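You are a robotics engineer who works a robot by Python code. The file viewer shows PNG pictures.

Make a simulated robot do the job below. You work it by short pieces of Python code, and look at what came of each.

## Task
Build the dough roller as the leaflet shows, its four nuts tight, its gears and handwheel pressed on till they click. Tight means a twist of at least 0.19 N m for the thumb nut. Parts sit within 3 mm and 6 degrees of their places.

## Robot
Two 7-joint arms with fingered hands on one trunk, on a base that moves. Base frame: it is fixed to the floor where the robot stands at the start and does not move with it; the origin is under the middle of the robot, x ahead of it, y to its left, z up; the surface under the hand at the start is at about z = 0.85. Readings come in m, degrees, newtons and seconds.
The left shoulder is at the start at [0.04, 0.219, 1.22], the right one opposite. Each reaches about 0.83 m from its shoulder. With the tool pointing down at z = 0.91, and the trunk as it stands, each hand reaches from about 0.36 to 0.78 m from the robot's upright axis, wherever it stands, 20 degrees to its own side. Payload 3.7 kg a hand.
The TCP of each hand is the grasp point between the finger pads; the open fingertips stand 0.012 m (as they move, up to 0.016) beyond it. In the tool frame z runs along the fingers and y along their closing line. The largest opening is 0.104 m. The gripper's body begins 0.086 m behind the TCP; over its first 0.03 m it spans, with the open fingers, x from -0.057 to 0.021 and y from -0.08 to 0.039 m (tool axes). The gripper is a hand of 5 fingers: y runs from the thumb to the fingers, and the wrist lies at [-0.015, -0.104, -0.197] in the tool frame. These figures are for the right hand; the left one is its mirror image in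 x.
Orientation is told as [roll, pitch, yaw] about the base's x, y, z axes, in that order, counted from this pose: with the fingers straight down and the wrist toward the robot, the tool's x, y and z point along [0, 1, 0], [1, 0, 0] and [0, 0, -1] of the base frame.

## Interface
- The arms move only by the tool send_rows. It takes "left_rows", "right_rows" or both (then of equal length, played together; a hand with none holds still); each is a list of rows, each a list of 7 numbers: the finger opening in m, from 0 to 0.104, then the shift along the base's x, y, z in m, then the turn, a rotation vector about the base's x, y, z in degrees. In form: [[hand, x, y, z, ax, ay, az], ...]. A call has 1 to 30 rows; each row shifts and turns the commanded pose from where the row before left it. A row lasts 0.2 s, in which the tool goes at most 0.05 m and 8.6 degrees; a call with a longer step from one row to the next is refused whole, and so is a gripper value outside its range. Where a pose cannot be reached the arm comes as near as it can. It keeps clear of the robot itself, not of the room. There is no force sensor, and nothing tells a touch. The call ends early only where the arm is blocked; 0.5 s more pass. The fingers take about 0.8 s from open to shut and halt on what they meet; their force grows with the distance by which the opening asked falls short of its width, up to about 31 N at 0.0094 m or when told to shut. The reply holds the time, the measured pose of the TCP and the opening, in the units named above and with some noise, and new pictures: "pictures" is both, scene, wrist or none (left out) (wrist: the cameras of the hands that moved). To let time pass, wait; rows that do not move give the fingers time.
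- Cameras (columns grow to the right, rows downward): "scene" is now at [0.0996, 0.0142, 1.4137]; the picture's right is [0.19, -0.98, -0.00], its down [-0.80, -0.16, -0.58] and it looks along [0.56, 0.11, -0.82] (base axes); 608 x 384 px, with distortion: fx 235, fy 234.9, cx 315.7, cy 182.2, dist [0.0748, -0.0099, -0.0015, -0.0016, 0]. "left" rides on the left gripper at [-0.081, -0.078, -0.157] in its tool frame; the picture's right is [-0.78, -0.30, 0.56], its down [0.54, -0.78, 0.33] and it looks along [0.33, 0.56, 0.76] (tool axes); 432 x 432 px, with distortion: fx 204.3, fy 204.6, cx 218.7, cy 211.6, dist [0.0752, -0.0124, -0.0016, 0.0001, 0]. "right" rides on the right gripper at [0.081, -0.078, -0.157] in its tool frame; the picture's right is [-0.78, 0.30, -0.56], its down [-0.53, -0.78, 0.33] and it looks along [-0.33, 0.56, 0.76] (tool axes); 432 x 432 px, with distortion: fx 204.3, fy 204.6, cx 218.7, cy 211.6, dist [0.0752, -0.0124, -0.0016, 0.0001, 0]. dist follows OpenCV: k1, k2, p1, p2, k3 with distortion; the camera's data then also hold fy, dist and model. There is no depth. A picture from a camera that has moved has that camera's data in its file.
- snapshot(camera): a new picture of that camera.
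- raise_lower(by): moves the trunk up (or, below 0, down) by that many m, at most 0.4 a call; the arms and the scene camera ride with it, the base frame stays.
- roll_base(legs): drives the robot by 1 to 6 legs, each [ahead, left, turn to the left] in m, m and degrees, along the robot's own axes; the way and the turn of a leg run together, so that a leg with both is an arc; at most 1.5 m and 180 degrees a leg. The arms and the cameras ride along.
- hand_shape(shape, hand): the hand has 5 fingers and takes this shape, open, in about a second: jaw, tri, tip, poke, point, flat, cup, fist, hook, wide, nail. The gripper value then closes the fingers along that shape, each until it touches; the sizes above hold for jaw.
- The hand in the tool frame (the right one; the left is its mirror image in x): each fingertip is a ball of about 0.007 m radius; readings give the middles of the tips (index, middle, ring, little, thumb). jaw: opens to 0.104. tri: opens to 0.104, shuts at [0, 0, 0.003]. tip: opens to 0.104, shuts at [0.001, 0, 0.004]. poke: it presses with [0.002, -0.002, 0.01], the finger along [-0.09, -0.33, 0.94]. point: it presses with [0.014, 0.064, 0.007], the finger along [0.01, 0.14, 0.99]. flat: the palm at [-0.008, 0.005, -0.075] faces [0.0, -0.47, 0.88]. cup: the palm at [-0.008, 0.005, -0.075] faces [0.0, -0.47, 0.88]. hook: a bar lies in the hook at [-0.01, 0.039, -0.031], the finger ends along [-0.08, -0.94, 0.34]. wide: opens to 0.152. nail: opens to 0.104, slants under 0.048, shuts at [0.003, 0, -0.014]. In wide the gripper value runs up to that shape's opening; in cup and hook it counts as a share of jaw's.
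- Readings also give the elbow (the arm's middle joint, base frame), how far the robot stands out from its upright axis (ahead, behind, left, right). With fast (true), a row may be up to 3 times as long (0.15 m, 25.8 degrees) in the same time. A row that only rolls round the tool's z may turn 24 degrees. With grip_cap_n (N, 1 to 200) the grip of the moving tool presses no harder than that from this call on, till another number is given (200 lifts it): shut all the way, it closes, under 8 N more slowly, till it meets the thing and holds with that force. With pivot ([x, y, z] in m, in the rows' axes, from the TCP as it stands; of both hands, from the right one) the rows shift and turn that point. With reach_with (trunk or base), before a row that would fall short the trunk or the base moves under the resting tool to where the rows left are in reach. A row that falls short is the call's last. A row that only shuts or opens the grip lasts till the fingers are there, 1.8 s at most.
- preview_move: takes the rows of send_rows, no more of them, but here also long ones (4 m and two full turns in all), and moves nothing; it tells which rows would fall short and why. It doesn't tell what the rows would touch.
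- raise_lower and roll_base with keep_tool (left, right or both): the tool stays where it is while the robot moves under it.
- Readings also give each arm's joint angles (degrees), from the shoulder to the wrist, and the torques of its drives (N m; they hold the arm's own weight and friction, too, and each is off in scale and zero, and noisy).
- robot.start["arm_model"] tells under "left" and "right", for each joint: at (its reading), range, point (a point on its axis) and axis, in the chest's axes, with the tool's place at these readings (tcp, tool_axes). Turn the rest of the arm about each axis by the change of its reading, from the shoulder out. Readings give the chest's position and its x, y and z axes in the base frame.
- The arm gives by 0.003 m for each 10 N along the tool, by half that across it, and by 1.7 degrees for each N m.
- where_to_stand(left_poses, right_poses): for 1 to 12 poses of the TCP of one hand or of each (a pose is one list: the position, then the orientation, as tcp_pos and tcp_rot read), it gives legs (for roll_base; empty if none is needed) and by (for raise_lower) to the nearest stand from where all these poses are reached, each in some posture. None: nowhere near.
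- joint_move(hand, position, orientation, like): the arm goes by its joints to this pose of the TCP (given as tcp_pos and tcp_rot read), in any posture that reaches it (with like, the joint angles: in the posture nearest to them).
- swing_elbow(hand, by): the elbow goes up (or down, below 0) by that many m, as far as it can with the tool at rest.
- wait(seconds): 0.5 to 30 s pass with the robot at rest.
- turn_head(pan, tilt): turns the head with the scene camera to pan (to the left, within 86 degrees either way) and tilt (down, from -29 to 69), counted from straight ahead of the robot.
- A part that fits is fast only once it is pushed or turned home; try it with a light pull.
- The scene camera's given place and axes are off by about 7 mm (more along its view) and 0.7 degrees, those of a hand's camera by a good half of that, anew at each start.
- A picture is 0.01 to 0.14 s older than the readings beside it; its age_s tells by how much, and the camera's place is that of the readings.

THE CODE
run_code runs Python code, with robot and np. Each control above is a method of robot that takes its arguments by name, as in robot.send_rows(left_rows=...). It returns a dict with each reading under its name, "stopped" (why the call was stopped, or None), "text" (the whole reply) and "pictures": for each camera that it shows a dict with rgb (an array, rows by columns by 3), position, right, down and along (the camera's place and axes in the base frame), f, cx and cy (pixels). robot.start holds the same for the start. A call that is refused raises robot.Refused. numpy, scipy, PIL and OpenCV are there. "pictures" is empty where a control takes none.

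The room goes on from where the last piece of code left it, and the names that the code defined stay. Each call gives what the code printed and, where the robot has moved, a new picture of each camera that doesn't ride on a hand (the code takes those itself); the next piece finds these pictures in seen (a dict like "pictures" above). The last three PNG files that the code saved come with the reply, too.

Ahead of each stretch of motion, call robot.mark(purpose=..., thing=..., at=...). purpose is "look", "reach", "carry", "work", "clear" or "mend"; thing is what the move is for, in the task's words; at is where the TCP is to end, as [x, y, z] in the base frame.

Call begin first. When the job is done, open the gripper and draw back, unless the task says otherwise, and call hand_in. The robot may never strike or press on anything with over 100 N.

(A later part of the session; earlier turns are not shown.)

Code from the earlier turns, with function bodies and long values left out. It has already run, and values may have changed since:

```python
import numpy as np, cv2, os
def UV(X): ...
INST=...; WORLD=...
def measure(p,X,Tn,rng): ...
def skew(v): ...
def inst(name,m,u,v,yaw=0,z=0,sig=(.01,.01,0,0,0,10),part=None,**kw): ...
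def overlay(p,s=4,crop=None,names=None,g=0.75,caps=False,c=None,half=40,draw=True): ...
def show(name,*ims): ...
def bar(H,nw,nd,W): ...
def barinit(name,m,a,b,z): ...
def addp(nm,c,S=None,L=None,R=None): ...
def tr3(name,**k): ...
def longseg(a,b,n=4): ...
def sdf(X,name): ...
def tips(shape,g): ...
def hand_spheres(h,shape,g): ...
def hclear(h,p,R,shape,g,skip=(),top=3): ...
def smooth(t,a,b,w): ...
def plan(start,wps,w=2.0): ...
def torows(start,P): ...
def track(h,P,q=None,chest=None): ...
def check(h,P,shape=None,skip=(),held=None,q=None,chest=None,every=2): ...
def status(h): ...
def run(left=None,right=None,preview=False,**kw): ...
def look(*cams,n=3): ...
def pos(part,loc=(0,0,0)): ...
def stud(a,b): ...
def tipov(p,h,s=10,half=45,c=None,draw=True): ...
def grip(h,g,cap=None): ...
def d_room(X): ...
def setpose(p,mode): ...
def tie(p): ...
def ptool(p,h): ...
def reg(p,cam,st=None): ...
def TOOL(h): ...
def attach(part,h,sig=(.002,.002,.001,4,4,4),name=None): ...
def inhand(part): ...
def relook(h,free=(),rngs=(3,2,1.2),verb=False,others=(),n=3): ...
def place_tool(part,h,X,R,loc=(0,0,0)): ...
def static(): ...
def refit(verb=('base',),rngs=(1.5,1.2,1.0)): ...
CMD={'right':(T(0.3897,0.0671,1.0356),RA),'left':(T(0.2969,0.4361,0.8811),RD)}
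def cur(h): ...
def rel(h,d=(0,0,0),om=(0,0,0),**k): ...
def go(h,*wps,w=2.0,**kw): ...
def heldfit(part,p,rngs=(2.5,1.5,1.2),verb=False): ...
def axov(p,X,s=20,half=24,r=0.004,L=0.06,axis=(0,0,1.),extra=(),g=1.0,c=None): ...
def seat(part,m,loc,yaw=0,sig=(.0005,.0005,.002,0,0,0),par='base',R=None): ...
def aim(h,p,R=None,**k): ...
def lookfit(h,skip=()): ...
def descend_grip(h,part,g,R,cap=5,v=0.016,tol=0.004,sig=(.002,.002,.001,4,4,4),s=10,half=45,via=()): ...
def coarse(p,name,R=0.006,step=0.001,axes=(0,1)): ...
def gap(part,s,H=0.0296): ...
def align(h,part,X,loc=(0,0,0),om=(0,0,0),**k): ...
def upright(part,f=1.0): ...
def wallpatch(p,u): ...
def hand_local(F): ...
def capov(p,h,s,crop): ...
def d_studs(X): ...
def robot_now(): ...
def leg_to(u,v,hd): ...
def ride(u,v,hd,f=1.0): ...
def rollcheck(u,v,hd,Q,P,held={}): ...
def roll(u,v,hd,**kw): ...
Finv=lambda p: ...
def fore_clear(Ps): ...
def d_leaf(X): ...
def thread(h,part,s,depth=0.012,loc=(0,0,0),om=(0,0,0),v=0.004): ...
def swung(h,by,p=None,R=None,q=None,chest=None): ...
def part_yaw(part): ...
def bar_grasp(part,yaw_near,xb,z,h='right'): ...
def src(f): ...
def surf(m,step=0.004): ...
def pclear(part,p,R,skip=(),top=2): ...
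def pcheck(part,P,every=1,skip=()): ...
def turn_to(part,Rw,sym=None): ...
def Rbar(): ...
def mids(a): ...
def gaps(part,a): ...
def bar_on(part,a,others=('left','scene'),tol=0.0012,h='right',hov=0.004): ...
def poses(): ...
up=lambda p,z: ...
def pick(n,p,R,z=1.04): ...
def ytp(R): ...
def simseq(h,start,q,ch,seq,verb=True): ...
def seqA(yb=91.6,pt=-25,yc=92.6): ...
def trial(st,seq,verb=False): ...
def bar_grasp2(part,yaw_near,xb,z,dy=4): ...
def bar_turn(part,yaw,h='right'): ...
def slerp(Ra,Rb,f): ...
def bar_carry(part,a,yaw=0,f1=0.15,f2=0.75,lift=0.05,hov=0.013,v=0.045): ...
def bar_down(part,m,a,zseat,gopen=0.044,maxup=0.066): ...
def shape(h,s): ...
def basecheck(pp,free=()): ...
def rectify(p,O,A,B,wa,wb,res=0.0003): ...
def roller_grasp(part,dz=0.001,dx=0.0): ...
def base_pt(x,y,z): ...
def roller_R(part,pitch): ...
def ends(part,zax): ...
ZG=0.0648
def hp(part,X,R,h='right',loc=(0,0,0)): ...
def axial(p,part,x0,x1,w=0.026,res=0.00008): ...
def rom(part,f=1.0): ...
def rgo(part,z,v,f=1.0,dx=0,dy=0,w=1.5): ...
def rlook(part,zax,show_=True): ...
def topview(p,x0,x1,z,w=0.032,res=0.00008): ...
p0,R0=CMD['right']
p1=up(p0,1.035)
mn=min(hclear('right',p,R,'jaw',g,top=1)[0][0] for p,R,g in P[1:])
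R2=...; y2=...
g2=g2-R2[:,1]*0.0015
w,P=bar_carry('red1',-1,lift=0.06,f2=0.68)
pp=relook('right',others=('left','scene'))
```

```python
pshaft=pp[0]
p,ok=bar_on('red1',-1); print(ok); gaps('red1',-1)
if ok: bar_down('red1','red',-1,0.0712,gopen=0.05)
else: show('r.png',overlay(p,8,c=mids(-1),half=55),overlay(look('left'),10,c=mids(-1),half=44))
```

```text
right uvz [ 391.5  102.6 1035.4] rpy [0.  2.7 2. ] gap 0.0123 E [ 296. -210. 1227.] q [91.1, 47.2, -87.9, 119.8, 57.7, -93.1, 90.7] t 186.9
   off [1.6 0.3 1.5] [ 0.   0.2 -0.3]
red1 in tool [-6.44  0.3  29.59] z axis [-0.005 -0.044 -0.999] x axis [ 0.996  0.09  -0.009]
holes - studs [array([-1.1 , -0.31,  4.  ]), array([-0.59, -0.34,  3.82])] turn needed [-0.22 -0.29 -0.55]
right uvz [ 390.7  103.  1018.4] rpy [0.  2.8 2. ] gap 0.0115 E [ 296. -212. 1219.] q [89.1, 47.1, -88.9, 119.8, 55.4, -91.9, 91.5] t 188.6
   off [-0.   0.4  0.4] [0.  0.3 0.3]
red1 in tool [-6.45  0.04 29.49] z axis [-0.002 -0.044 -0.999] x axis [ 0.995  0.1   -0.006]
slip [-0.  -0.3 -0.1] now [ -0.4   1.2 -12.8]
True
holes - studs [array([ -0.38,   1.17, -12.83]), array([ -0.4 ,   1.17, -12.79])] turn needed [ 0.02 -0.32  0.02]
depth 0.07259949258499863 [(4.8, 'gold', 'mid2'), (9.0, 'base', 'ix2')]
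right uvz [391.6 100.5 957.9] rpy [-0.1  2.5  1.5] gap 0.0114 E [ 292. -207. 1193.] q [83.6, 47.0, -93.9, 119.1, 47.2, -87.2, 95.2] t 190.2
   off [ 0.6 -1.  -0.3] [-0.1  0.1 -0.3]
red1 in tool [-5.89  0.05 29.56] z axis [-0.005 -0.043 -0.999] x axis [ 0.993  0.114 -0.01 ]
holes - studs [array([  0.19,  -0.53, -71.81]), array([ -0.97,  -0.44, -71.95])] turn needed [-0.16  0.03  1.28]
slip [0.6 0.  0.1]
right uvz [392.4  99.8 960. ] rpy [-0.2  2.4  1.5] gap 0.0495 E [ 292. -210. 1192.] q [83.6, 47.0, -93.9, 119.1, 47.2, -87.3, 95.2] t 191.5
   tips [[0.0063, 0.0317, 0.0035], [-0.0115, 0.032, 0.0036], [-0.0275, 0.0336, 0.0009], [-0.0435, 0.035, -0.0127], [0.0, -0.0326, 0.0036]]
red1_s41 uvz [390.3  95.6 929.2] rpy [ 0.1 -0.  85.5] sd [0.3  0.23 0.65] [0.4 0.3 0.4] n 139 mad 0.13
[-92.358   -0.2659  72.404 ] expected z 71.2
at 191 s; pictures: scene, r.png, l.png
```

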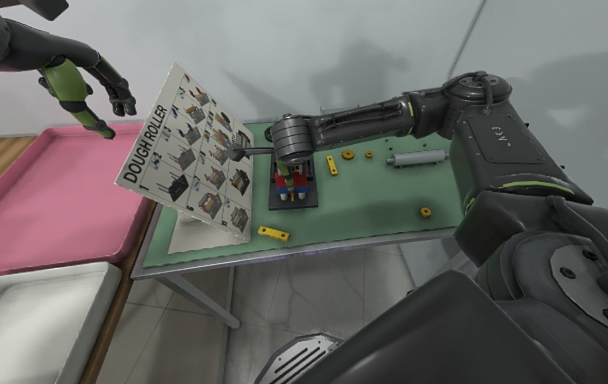

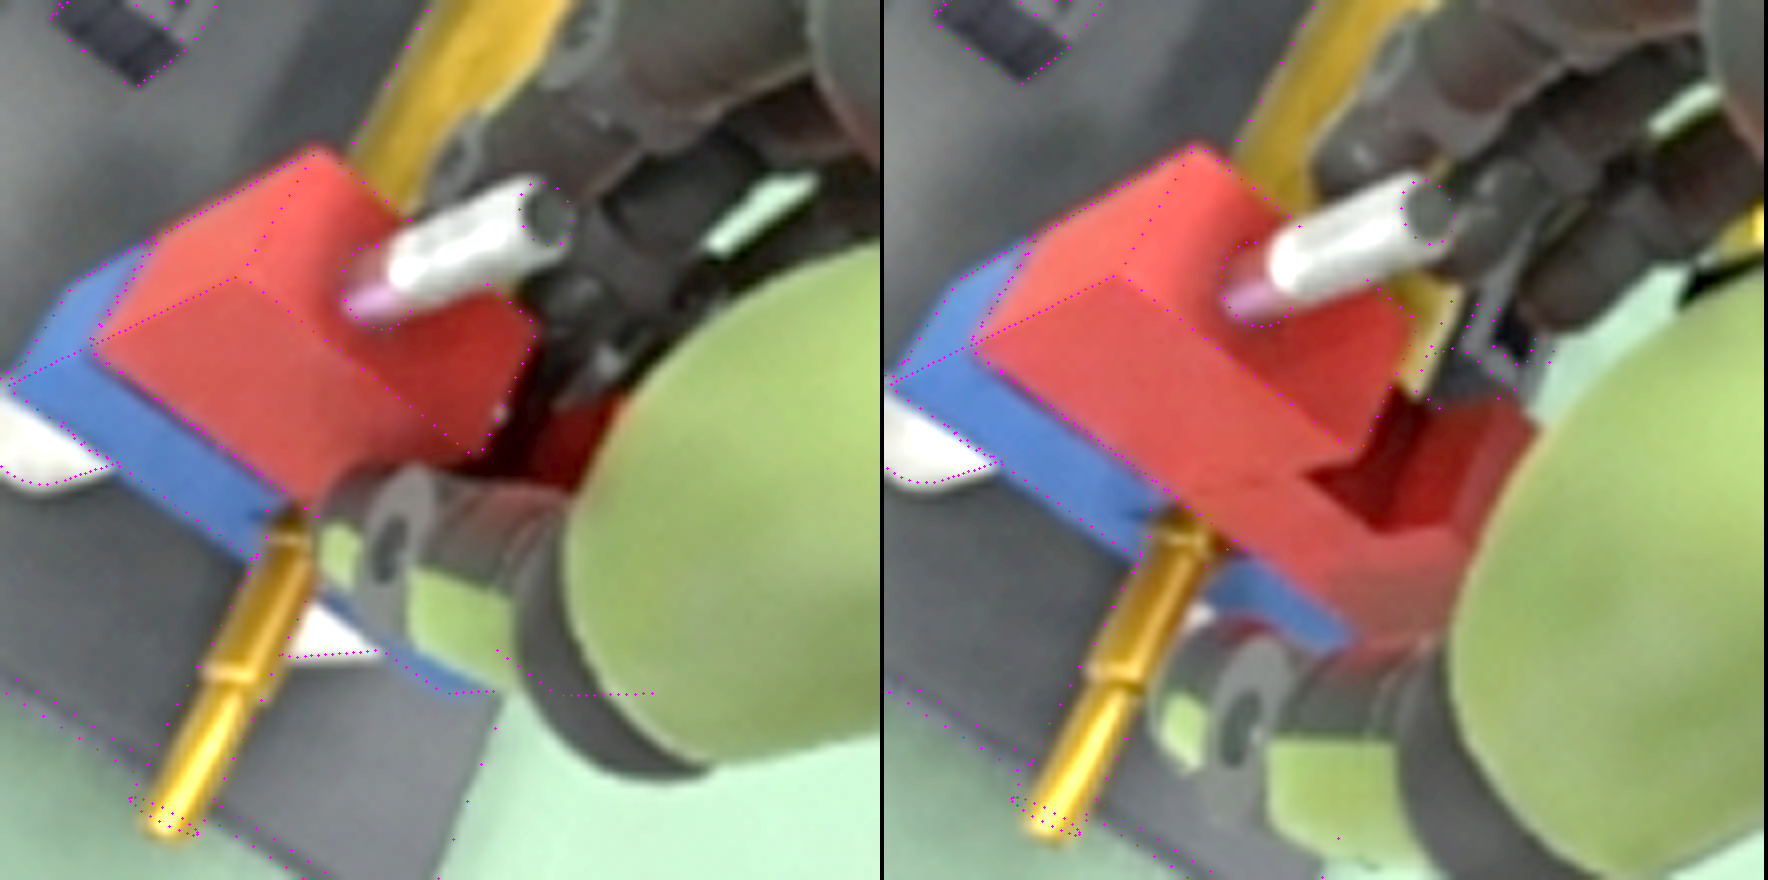

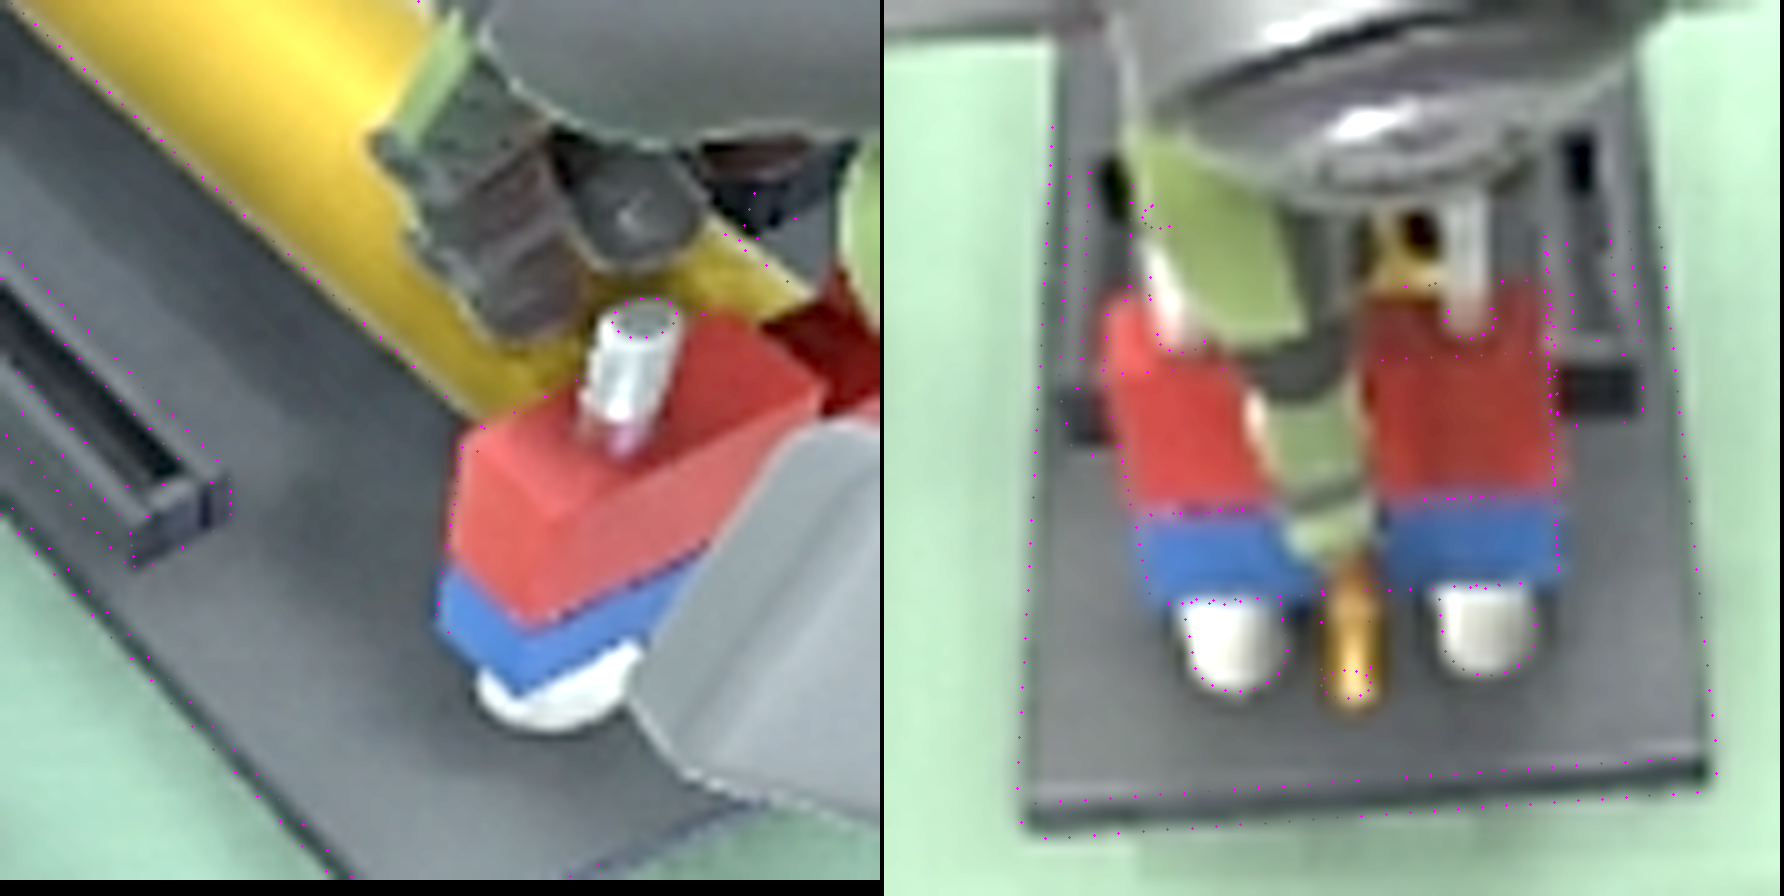

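```python
g2,R2,y2=roller_grasp('silver',dx=0.001); g2[2]=0.8770; print(UV(g2)*1e3,y2,hclear('right',g2,R2,'tri',0.064,top=4))
p0,R0=CMD['right']; p1=up(p0,1.035)
P=plan(cur('right'),[dict(p=p1,v=0.035),dict(p=up(0.15*p1+0.85*g2,1.0),R=R2,v=0.048),dict(p=g2+[0,0,0.075],v=0.03)],w=2.5)
check('right',P,every=2)
mn=min(hclear('right',p,R,'jaw',g,top=1)[0][0] for p,R,g in P[1:]); print(mn)
if mn>6:
    robot.mark(purpose='reach',thing='silver roller',at=[float(x) for x in g2])
    run(right=P); shape('right','tri')
    ps=relook('right',['silver'],verb=True,others=('scene',))
    show('r.png',overlay(ps[0],4,(60,160,300,432)),overlay(ps[1],8,(370,105,480,180)))
```

```text
[ 485.6587 -316.5471  877.    ] -0.3513610065840709 [(9.2, 'table', 'mid2'), (11.4, 'silver', 'ring1'), (117.5, 'nutA', 'ix2'), (122.7, 'tray2', 'mid1')]
0 [391. 101. 965.] g50 E [ 296. -208. 1194.] q [ 84.  47. -93. 119.  48. -87.  95.] arm [229. 244. 430. 265. 137.] [(10.9, 'gold', 'mid2'), (15.4, 'red1', 'ix2')] 
2 [ 392.   95. 1014.] g50 E [ 294. -216. 1216.] q [ 89.  48. -90. 120.  55. -91.  92.] arm [259. 236. 432. 298. 179.] [(27.5, 'base', 'ix2'), (39.3, 'red1', 'ix2')] 
4 [ 407.   29. 1028.] g50 E [ 260. -277. 1222.] q [ 91.  61. -89. 123.  56. -87.  83.] arm [322. 175. 433. 302. 194.] [(41.0, 'base', 'thb2'), (56.2, 'red1', 'thb2')] 
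6 [ 429.  -64. 1019.] g50 E [ 197. -343. 1218.] q [ 89.  77. -90. 123.  56. -77.  71.] arm [396. 109. 414. 300. 217.] [(121.6, 'red1', 'thb2'), (124.7, 'base', 'thb2')] 
8 [ 450. -157. 1010.] g50 E [ 139. -379. 1218.] q [ 88.  90. -90. 117.  60. -65.  55.] arm [470.  73. 396. 302. 267.] [(117.8, 'silver', 'ring2'), (132.0, 'nutA', 'mid2')] 
10 [ 469. -244.  997.] g50 E [ 105. -392. 1219.] q [ 87.  96. -92. 106.  66. -55.  39.] arm [470.  60. 378. 292. 327.] [(91.3, 'silver', 'mid2'), (128.8, 'table', 'mid2')] 
12 [ 481. -298.  966.] g50 E [ 100. -394. 1219.] q [ 85.  97. -95.  96.  72. -45.  29.] arm [470.  58. 366. 262. 360.] [(64.4, 'silver', 'mid2'), (98.6, 'table', 'mid2')] 
14 [ 486. -317.  952.] g50 E [ 103. -393. 1218.] q [ 83.  97. -97.  92.  75. -42.  25.] arm [470.  59. 362. 247. 372.] [(52.5, 'silver', 'mid2'), (84.2, 'table', 'mid2')] 
18.1
right uvz [ 487.2 -317.4  952.8] rpy [ 0.   0.1 -0.4] gap 0.0499 E [ 100. -391. 1220.] q [84.1, 96.8, -97.2, 92.0, 74.8, -42.1, 25.5] t 195.3
   off [ 1.5 -0.9  0.8] [-0.   0.1 -0. ]
right uvz [ 487.4 -317.3  953. ] rpy [ 0.   0.1 -0.4] gap 0.0977 E [ 100. -391. 1220.] q [84.1, 96.8, -97.2, 92.1, 74.8, -42.1, 25.5] t 196.2
silver uvz [ 485. -316.  878.] rpy [ -0.   -0.  -90.3] sd [0.35 0.16 0.7 ] [0.  0.  0.2] n 202 mad 0.39
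at 196 s; pictures: scene, r.png
```

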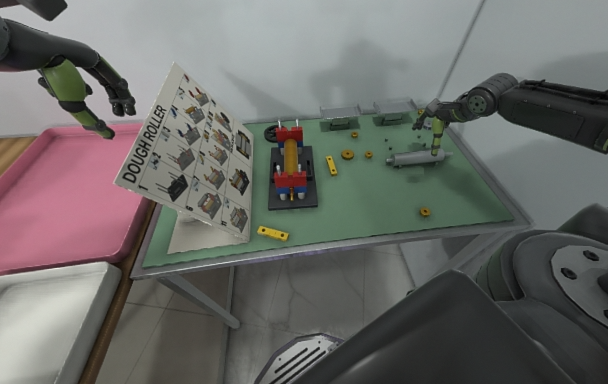

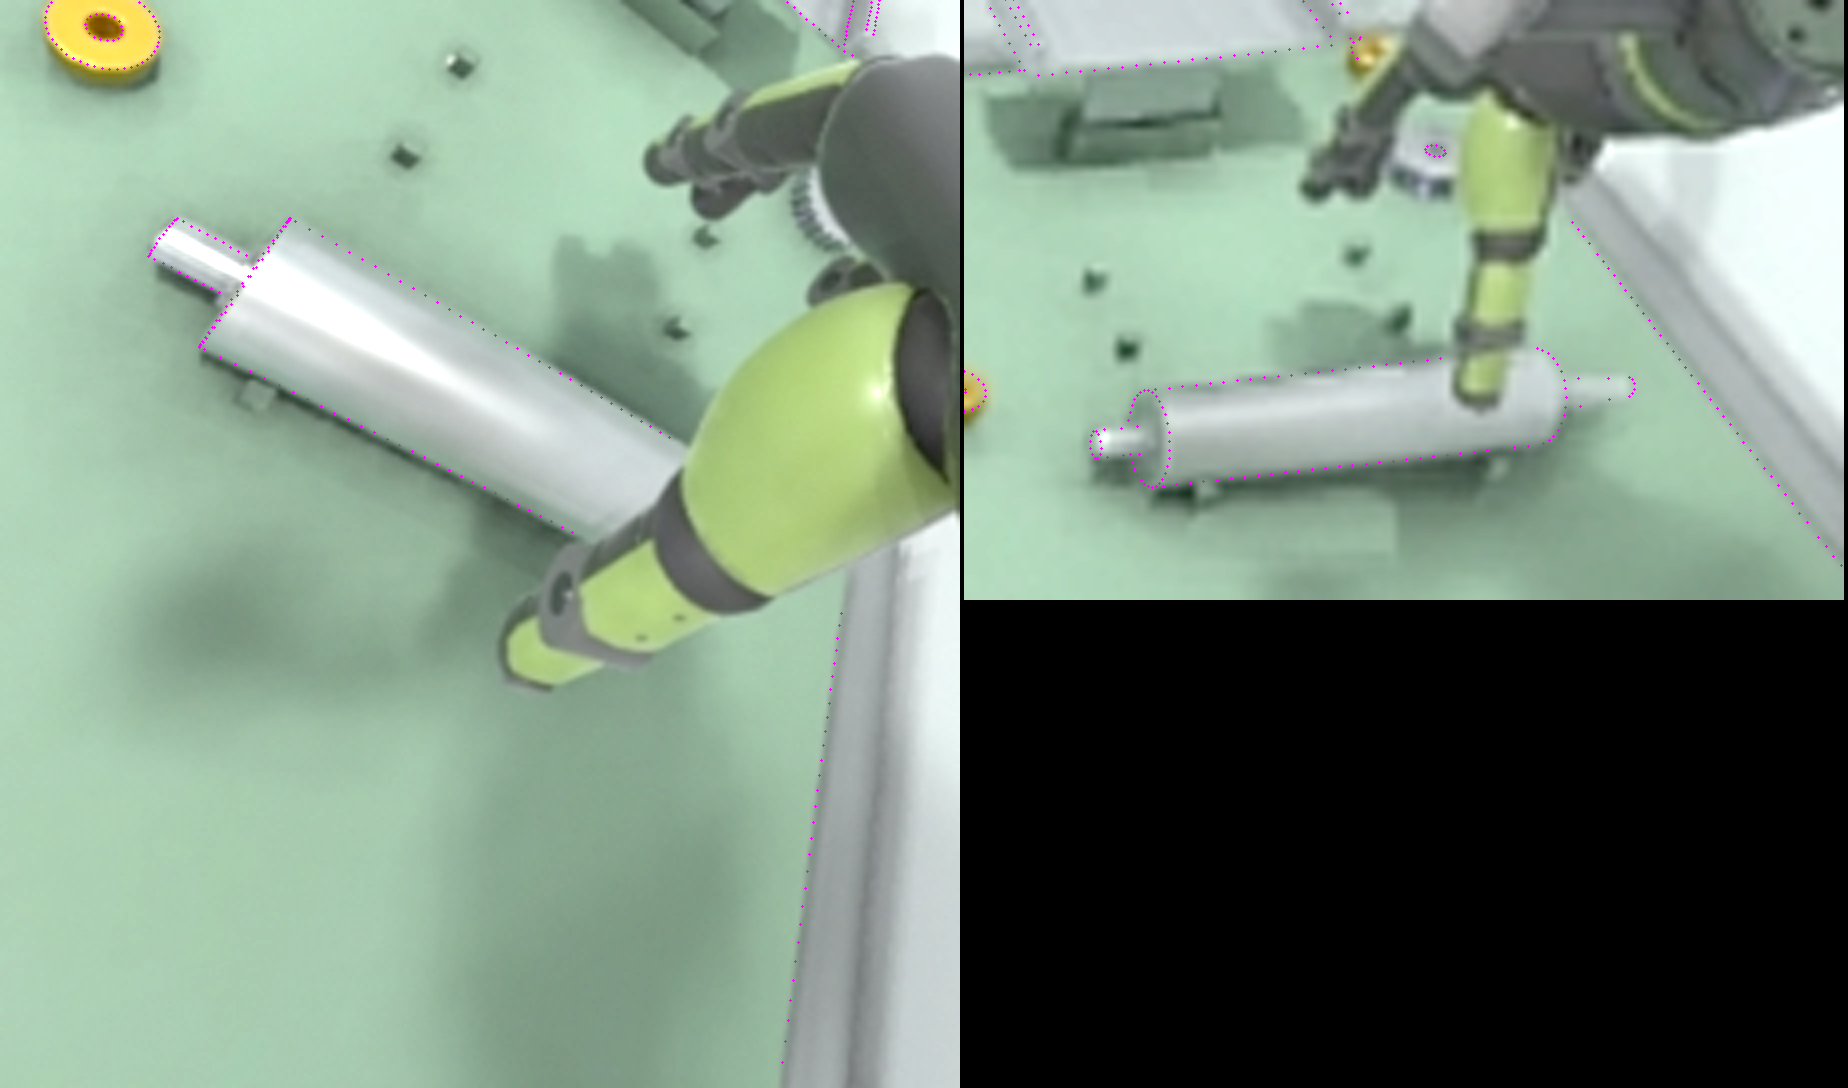

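```python
g2,R2,y2=roller_grasp('silver',dx=0.0005); g2[2]=0.8780; g2+=R2[:,1]*0.0005
via=[aim('right',g2+[0,0,0.05],R2,g=0.066,v=0.016)]
q=descend_grip('right','silver',g2,R2,cap=15,s=5,half=90,sig=(.001,.002,.002,0,3,4),via=via)
ZS=ZG+0.0415
Rw=roller_R('silver',-25); p0,R0=CMD['right']; hi=hp('silver',base_pt(0,0,0.178),Rw)
P1=plan(cur('right'),[dict(p=p0+[0,0,0.02],v=0.012),dict(p=p0+[0,0,0.075],v=0.03),dict(p=up(0.35*p0+0.65*hi,hi[2]+0.008),R=slerp(R0,Rw,0.8),v=0.04,a=7.5),dict(p=hi,R=Rw,v=0.035,a=7)],w=2.5)
check('right',P1,held=0.036,every=3); pcheck('silver',P1); run(right=P1,preview=True)
lo=hp('silver',base_pt(0,0,ZS),Rw); print(hclear('right',lo,Rw,'tri',0.036),hclear('right',lo,Rw,'tri',0.06))
```

```text
right uvz [ 485.8 -317.6  878. ] rpy [ 0.1  0.1 -0.4] gap 0.0657 E [ 126. -384. 1211.] q [76.5, 92.2, -104.0, 87.3, 70.6, -28.3, 32.4] t 198.3
   off [ 1.4 -0.3  0.2] [ 0.1  0.1 -0.1]
goal in tool [0.1 0.2 0.6]
right uvz [ 486.3 -317.5  877.8] rpy [ 0.   0.  -0.4] gap 0.0332 E [ 126. -384. 1211.] q [76.5, 92.2, -104.0, 87.4, 70.5, -28.3, 32.5] t 200.4
   tips [[0.0096, 0.023, 0.0039], [-0.0084, 0.0229, 0.0039], [-0.0255, -0.0074, -0.0601], [-0.0363, -0.0066, -0.0672], [-0.0009, -0.0259, 0.0029]]
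silver in tool [ 0.98 -0.91  0.23] z axis [ 0.001 -0.002 -1.   ] x axis [-1.    -0.    -0.001]
silver in tool [ 0.74 -3.25 -2.55] z axis [ 0.015 -0.002 -1.   ] x axis [-1.    -0.007 -0.015]
0 [ 484. -317.  880.] g0 E [ 125. -386. 1212.] q [  76.   92. -104.   87.   70.  -28.   33.] arm [472.  66. 363. 176. 353.] [(12.3, 'table', 'mid2'), (119.5, 'nutA', 'ix2')] 
3 [ 484. -317.  926.] g0 E [ 109. -392. 1217.] q [ 80.  95. -99.  91.  73. -37.  28.] arm [472.  60. 363. 221. 363.] [(58.1, 'table', 'mid2'), (129.1, 'nutA', 'ix2')] 
6 [ 484. -266.  970.] g0 E [ 124. -387. 1217.] q [ 85.  92. -93.  99.  64. -56.  54.] arm [472.  65. 355. 270. 322.] [(100.1, 'table', 'mid2'), (117.6, 'nutA', 'ix2')] 
9 [ 483. -191.  994.] g0 E [ 175. -359. 1216.] q [ 88.  82. -90. 103.  62. -78.  83.] arm [471.  93. 339. 298. 265.] [(111.4, 'nutA', 'ix2'), (121.6, 'table', 'mid2')] 
12 [ 482. -116. 1018.] g0 E [ 230. -314. 1220.] q [ 90.  69. -88. 100.  68. -94. 109.] arm [416. 138. 318. 301. 234.] [(134.8, 'nutA', 'mid2'), (137.0, 'gearG', 'ix2')] 
15 [ 482.  -36. 1036.] g0 E [ 276. -253. 1225.] q [  91.   55.  -85.   92.   76. -105.  133.] arm [360. 199. 297. 305. 222.] [(115.7, 'base', 'thb2'), (120.1, 'red1', 'thb2')] 
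18 [ 480.   62. 1032.] g0 E [ 308. -174. 1222.] q [  90.   40.  -84.   81.   81. -107.  152.] arm [279. 278. 284. 302. 204.] [(76.2, 'base', 'ix2'), (81.3, 'gold', 'mid2')] 
20 [ 480.   88. 1031.] g0 E [ 314. -151. 1220.] q [  90.   36.  -83.   77.   82. -107.  156.] arm [258. 301. 281. 301. 201.] [(70.3, 'gold', 'mid2'), (72.2, 'base', 'mid2')] 
part: [(0, 5.3, 'table'), (1, 12.3, 'table'), (2, 28.2, 'table'), (3, 51.2, 'table'), (4, 73.5, 'table'), (5, 84.6, 'nutA'), (6, 86.8, 'nutA'), (7, 94.4, 'nutA'), (8, 102.4, 'nutA'), (9, 110.4, 'nutA'), (10, 119.6, 'nutA'), (11, 125.8, 'red2'), (12, 112.9, 'base'), (13, 100.2, 'base'), (14, 84.4, 'base'), (15, 65.6, 'base'), (16, 43.8, 'base'), (17, 25.2, 'base'), (18, 17.5, 'base'), (19, 19.8, 'base'), (20, 23.1, 'base')]
21 rows: every row is in reach
[(5.8, 'gold', 'mid2'), (29.9, 'base', 'lit1'), (37.4, 'red1', 'lit1')] [(11.9, 'gold', 'mid2'), (29.9, 'base', 'lit1'), (37.4, 'red1', 'lit1')]
at 200 s; pictures: scene, r.png
```

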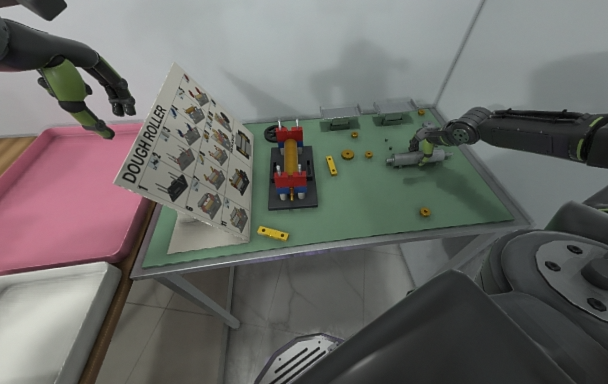

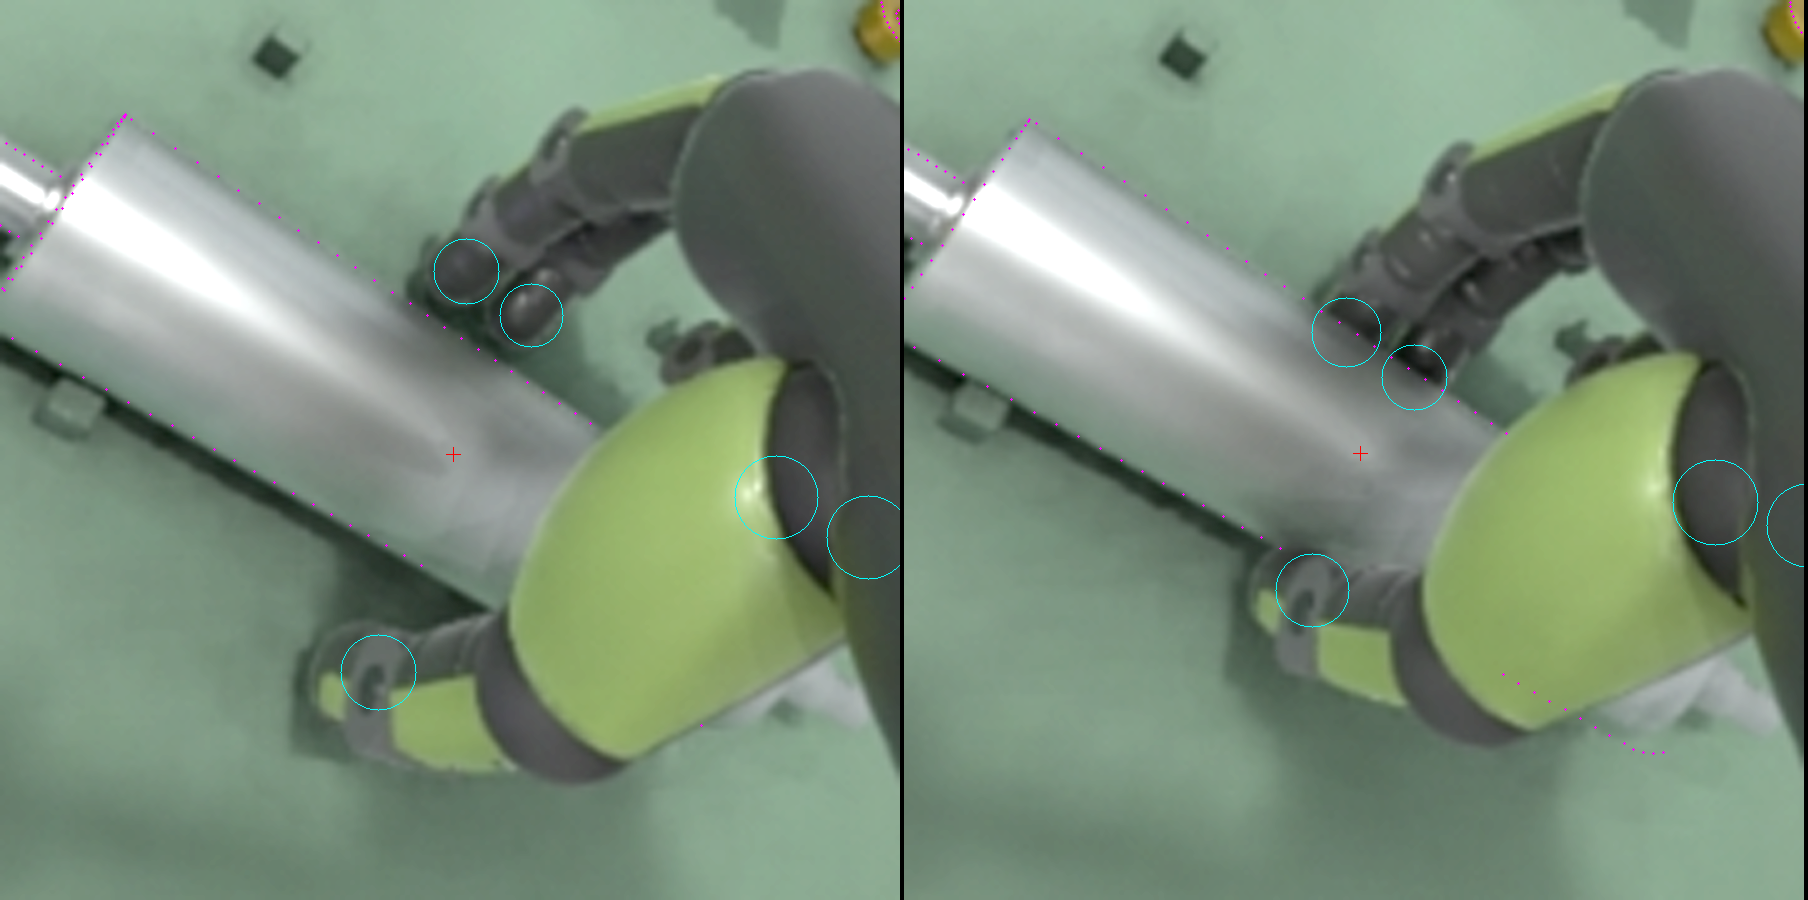

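```python
I=INST[WORLD['silver']]; I['t']=np.array([0.0009,-0.0014,0.0005]); I['t0']=I['t'].copy(); I['R']=I['R0'].copy()
Rw=roller_R('silver',-25); p0,R0=CMD['right']; hi=hp('silver',base_pt(0,0,0.178),Rw)
P1=plan(cur('right'),[dict(p=p0+[0,0,0.02],v=0.012),dict(p=p0+[0,0,0.075],v=0.03),dict(p=up(0.38*p0+0.62*hi,hi[2]+0.01),R=slerp(R0,Rw,0.8),v=0.04,a=7.5),dict(p=hi,R=Rw,v=0.035,a=7)],w=2.5)
pcheck('silver',P1,2)
robot.mark(purpose='carry',thing='silver roller',at=[float(x) for x in hp('silver',base_pt(0,0,ZS),Rw)])
run(right=P1)
pp=relook('right',others=('left','scene')); heldfit('silver',pp,(3,2,1.2),verb=True); ends('silver',ZS)
show('r.png',overlay(pp[0],5,(60,140,260,340)),overlay(pp[1],5,(282,40,432,240)))
```

```text
part: [(0, 3.5, 'table'), (2, 27.5, 'table'), (4, 71.9, 'table'), (6, 86.6, 'nutA'), (8, 103.1, 'nutA'), (10, 120.7, 'nutA'), (12, 119.9, 'base'), (14, 91.1, 'base'), (16, 46.7, 'base'), (18, 18.0, 'base'), (20, 23.1, 'base')]
right uvz [ 483.6   88.5 1034.7] rpy [  0.1  25.2 -93.6] gap 0.032 E [ 314. -151. 1238.] q [94.3, 35.8, -88.5, 76.7, 87.2, -105.2, 155.4] t 205.7
   off [3.6 0.3 0.5] [ 0.2 -0.   0.1]
silver_h42 uvz [ 486.4   91.4 1032.9] rpy [-25.1   1.  176.4] sd [0.08 0.16 0.2 ] [0.  0.2 0.1] n 245 mad 0.41
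silver in tool [ 1.72 -0.52  3.47] z axis [-0.013 -0.002 -1.   ] x axis [-1.     0.008  0.013]
near end [ 3.8  1.6 68.2] far end [ 3.7  2.1 71.6]
at 206 s; pictures: scene, r.png
```

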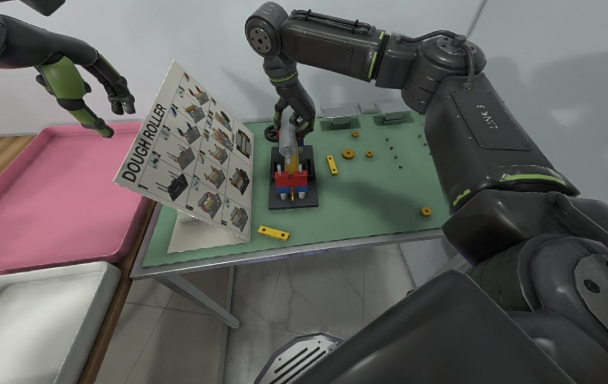

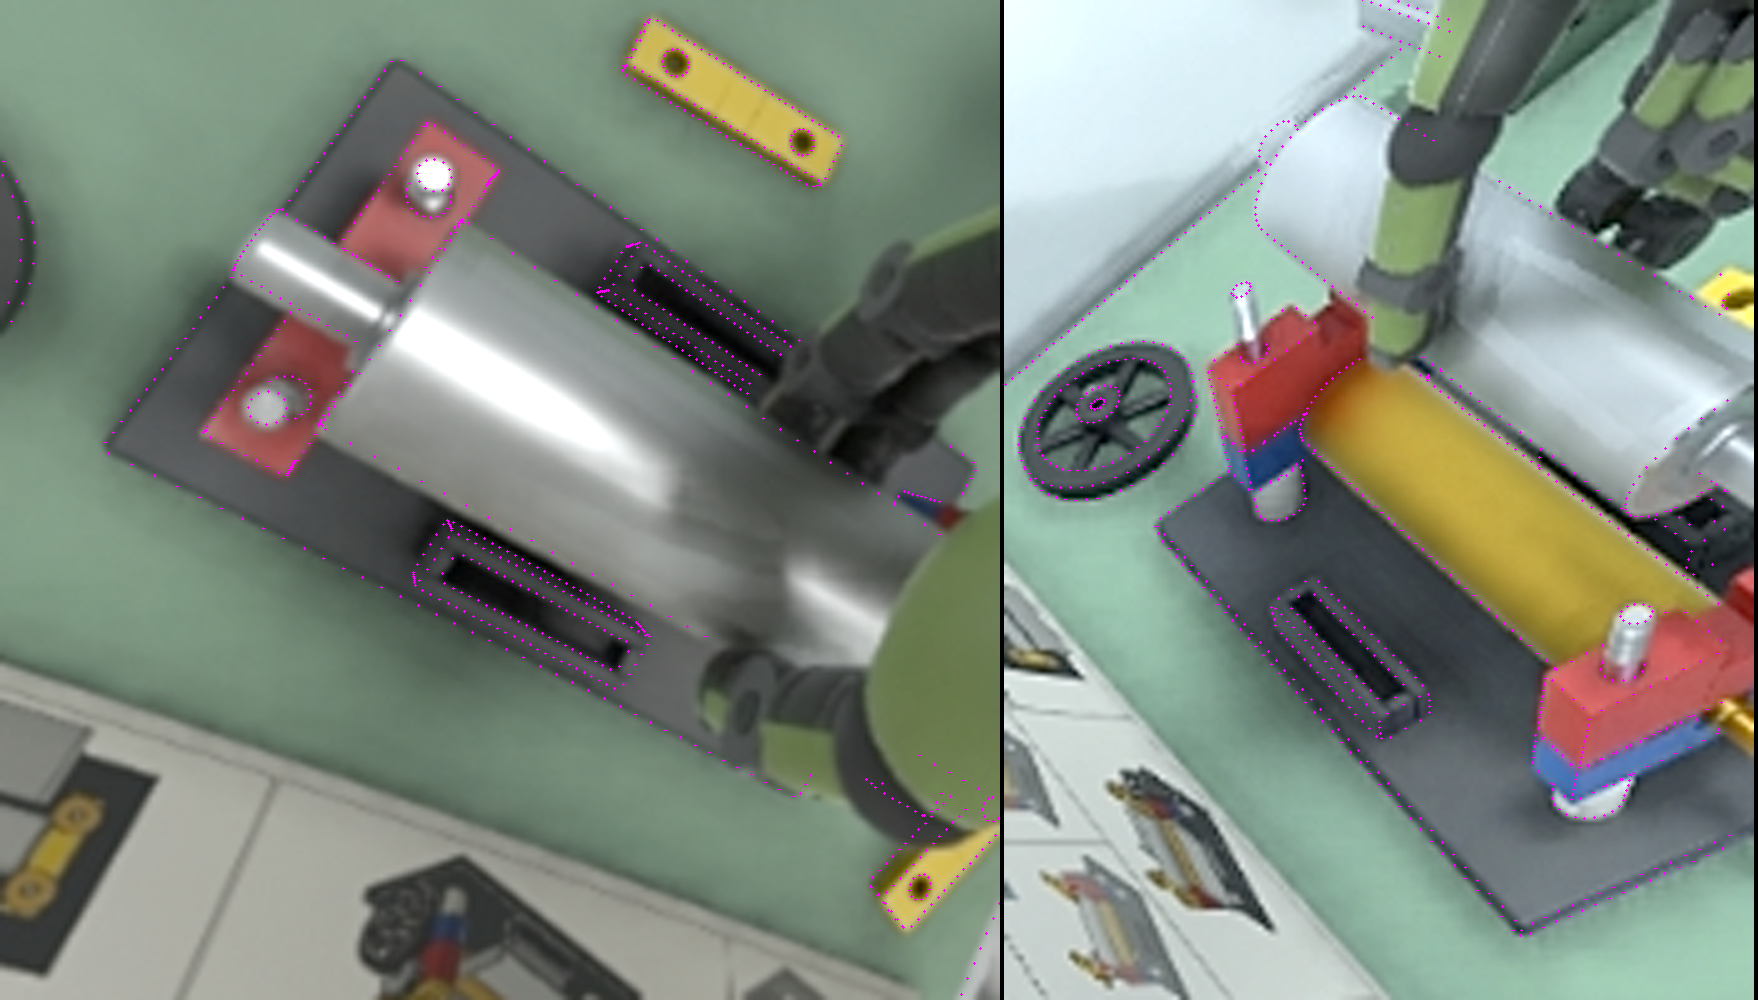

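```python
rgo('silver',0.1335,0.016,w=2,dx=0.0003); pp=rlook('silver',ZS,False)
show('a.png',topview(pp[0],0.065,0.11,0.130),overlay(pp[1],7,c=base_pt(-0.085,0,ZS),half=52),overlay(pp[2],22,c=base_pt(-0.09,0,ZS),half=15))
```

```text
right uvz [477.8  86.4 992.9] rpy [ -1.1  24.8 -94.1] gap 0.0326 E [ 312. -155. 1218.] q [89.8, 36.6, -89.2, 78.1, 85.5, -102.1, 156.3] t 207.0
   off [ 1.3 -0.2  1.3] [-0.2 -0.   0.2]
silver in tool [ 2.27 -0.95  3.04] z axis [-0.009 -0.002 -1.   ] x axis [-1.    -0.015  0.009]
near end [-2.3 -0.2 28.2] far end [-2.4 -3.1 25.1]
at 207 s; pictures: scene, a.png
```

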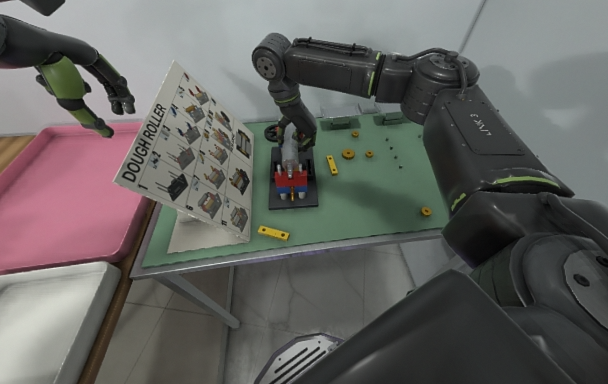

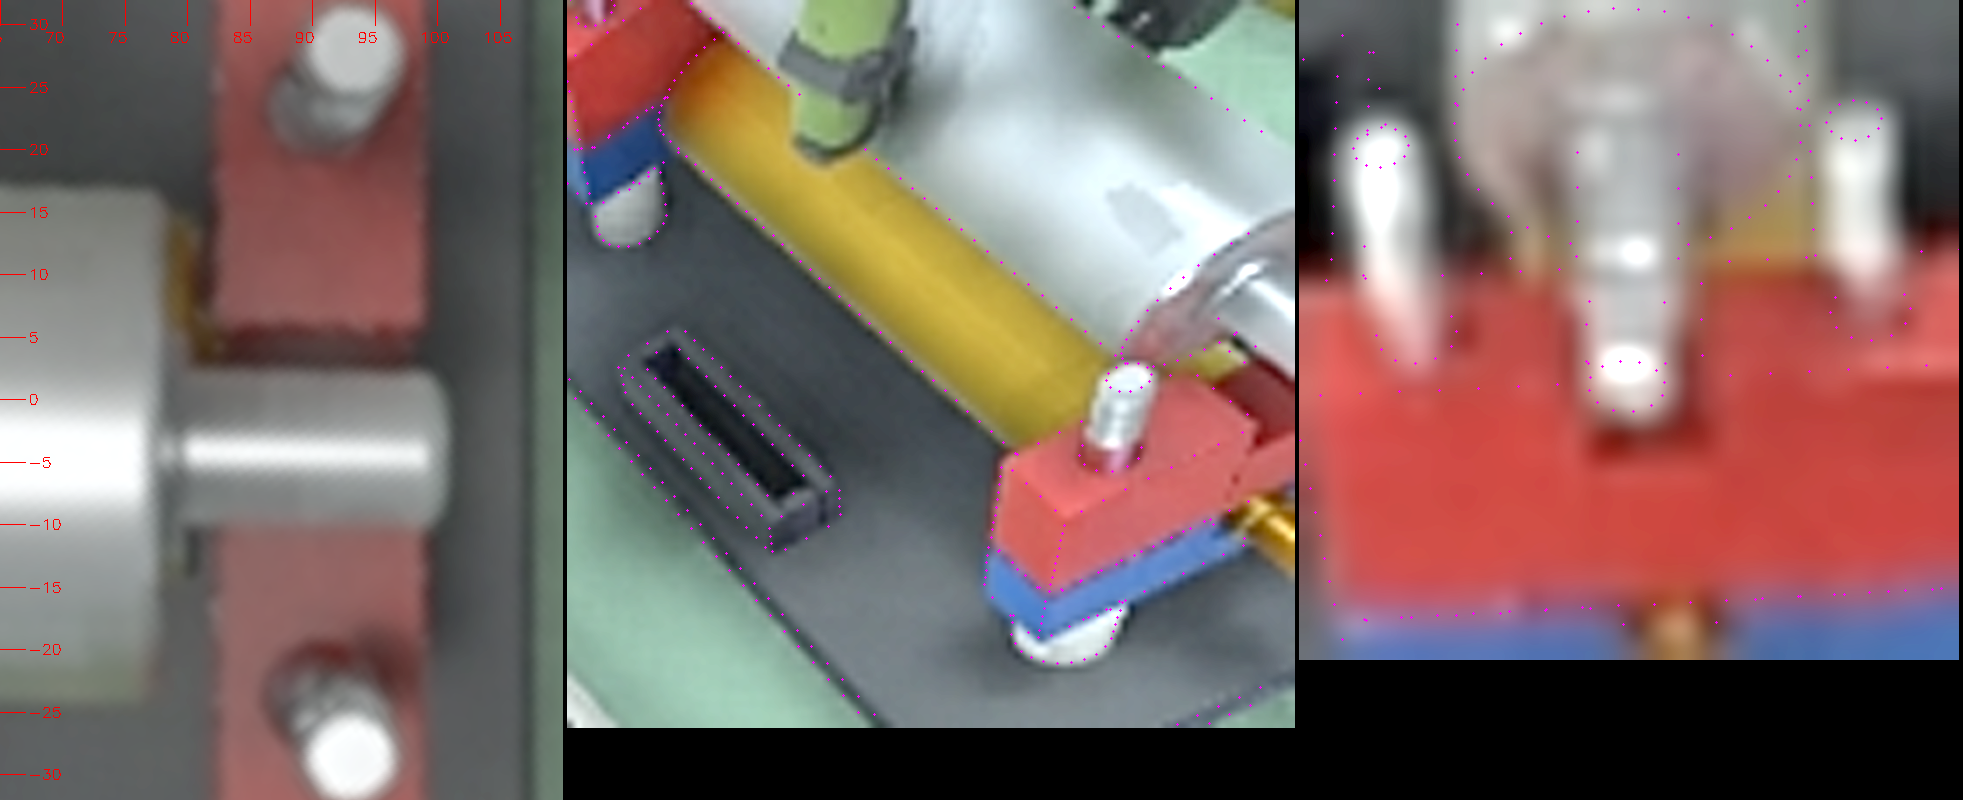

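```python
go('right',align('right','silver',base_pt(-0.0003,0,0.1305),om=rom('silver',0.9),v=0.003),align('right','silver',base_pt(-0.0003,0,0.1235),om=rom('silver',0.9),v=0.004),w=1.2)
pp=rlook('silver',ZS,False)
show('a.png',topview(pp[0],0.065,0.11,0.120),overlay(pp[1],7,c=base_pt(-0.085,0,ZS),half=52),overlay(pp[2],22,c=base_pt(-0.09,0,ZS),half=15))
```

```text
right uvz [480.8  88.8 983.6] rpy [ -0.3  25.  -93.4] gap 0.0326 E [ 310. -154. 1211.] q [89.2, 36.4, -90.4, 78.0, 84.8, -100.0, 156.0] t 208.6
   off [2.2 0.7 1.5] [-0.   0.1 -0.2]
silver in tool [ 2.29 -0.77  3.13] z axis [-0.013 -0.002 -1.   ] x axis [-1.    -0.016  0.013]
near end [-0.3  1.4 16.7] far end [-0.3 -0.3 16.4]
at 209 s; pictures: scene, a.png
```

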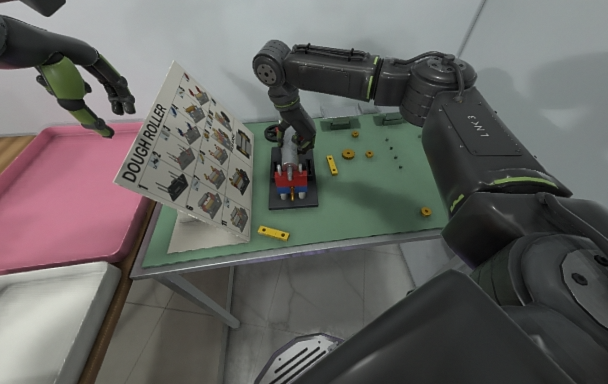

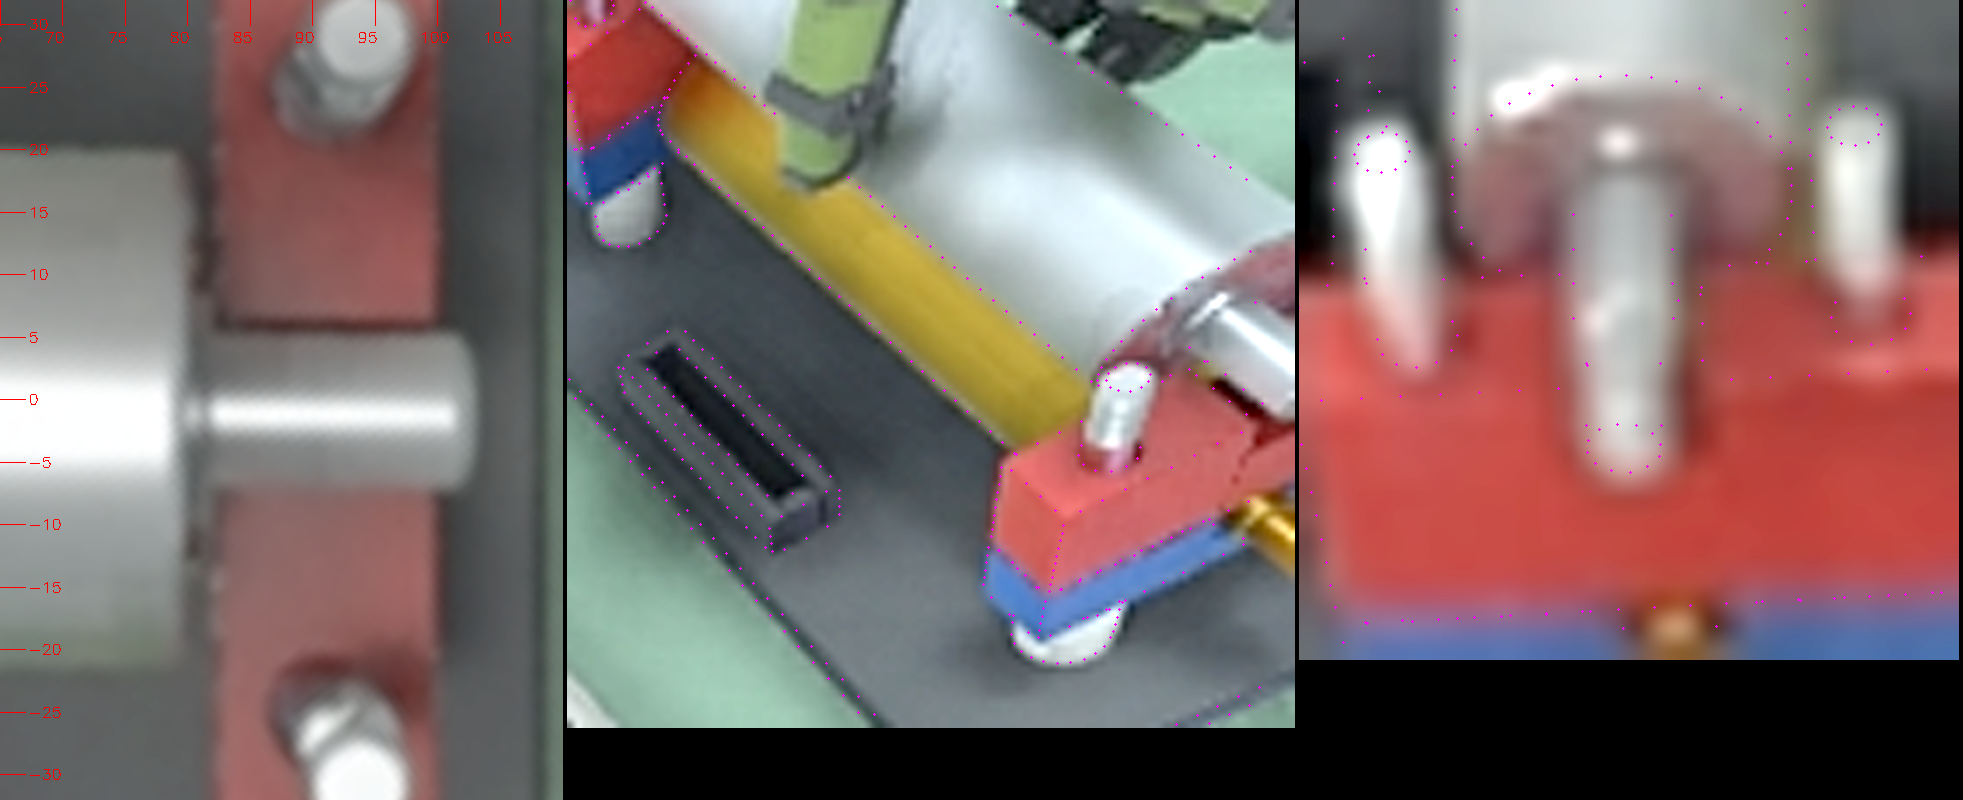

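```python
go('right',align('right','silver',base_pt(-0.0006,-0.0001,0.1205),om=rom('silver',1.0),v=0.003),align('right','silver',base_pt(-0.0006,0.0001,ZS+0.0002),om=rom('silver',1.0),v=0.004),w=1.2)
pp=rlook('silver',ZS,False)
show('a.png',topview(pp[0],0.065,0.11,0.109),overlay(pp[1],7,c=base_pt(-0.085,0,ZS),half=52),overlay(pp[2],22,c=base_pt(-0.09,0,ZS),half=15))
```

```text
right uvz [479.6  87.5 967. ] rpy [  0.1  25.  -92.5] gap 0.0326 E [ 311. -153. 1205.] q [87.5, 36.7, -90.8, 78.4, 83.4, -98.2, 155.7] t 210.0
   off [ 1.2 -0.1  1.3] [ 0.  -0.1 -0. ]
silver in tool [ 1.77 -0.98  2.17] z axis [-0.018 -0.002 -1.   ] x axis [-1.    -0.011  0.018]
near end [-0.4 -1.1  0.5] far end [-0.4 -0.9  2.7]
at 210 s; pictures: scene, a.png
```

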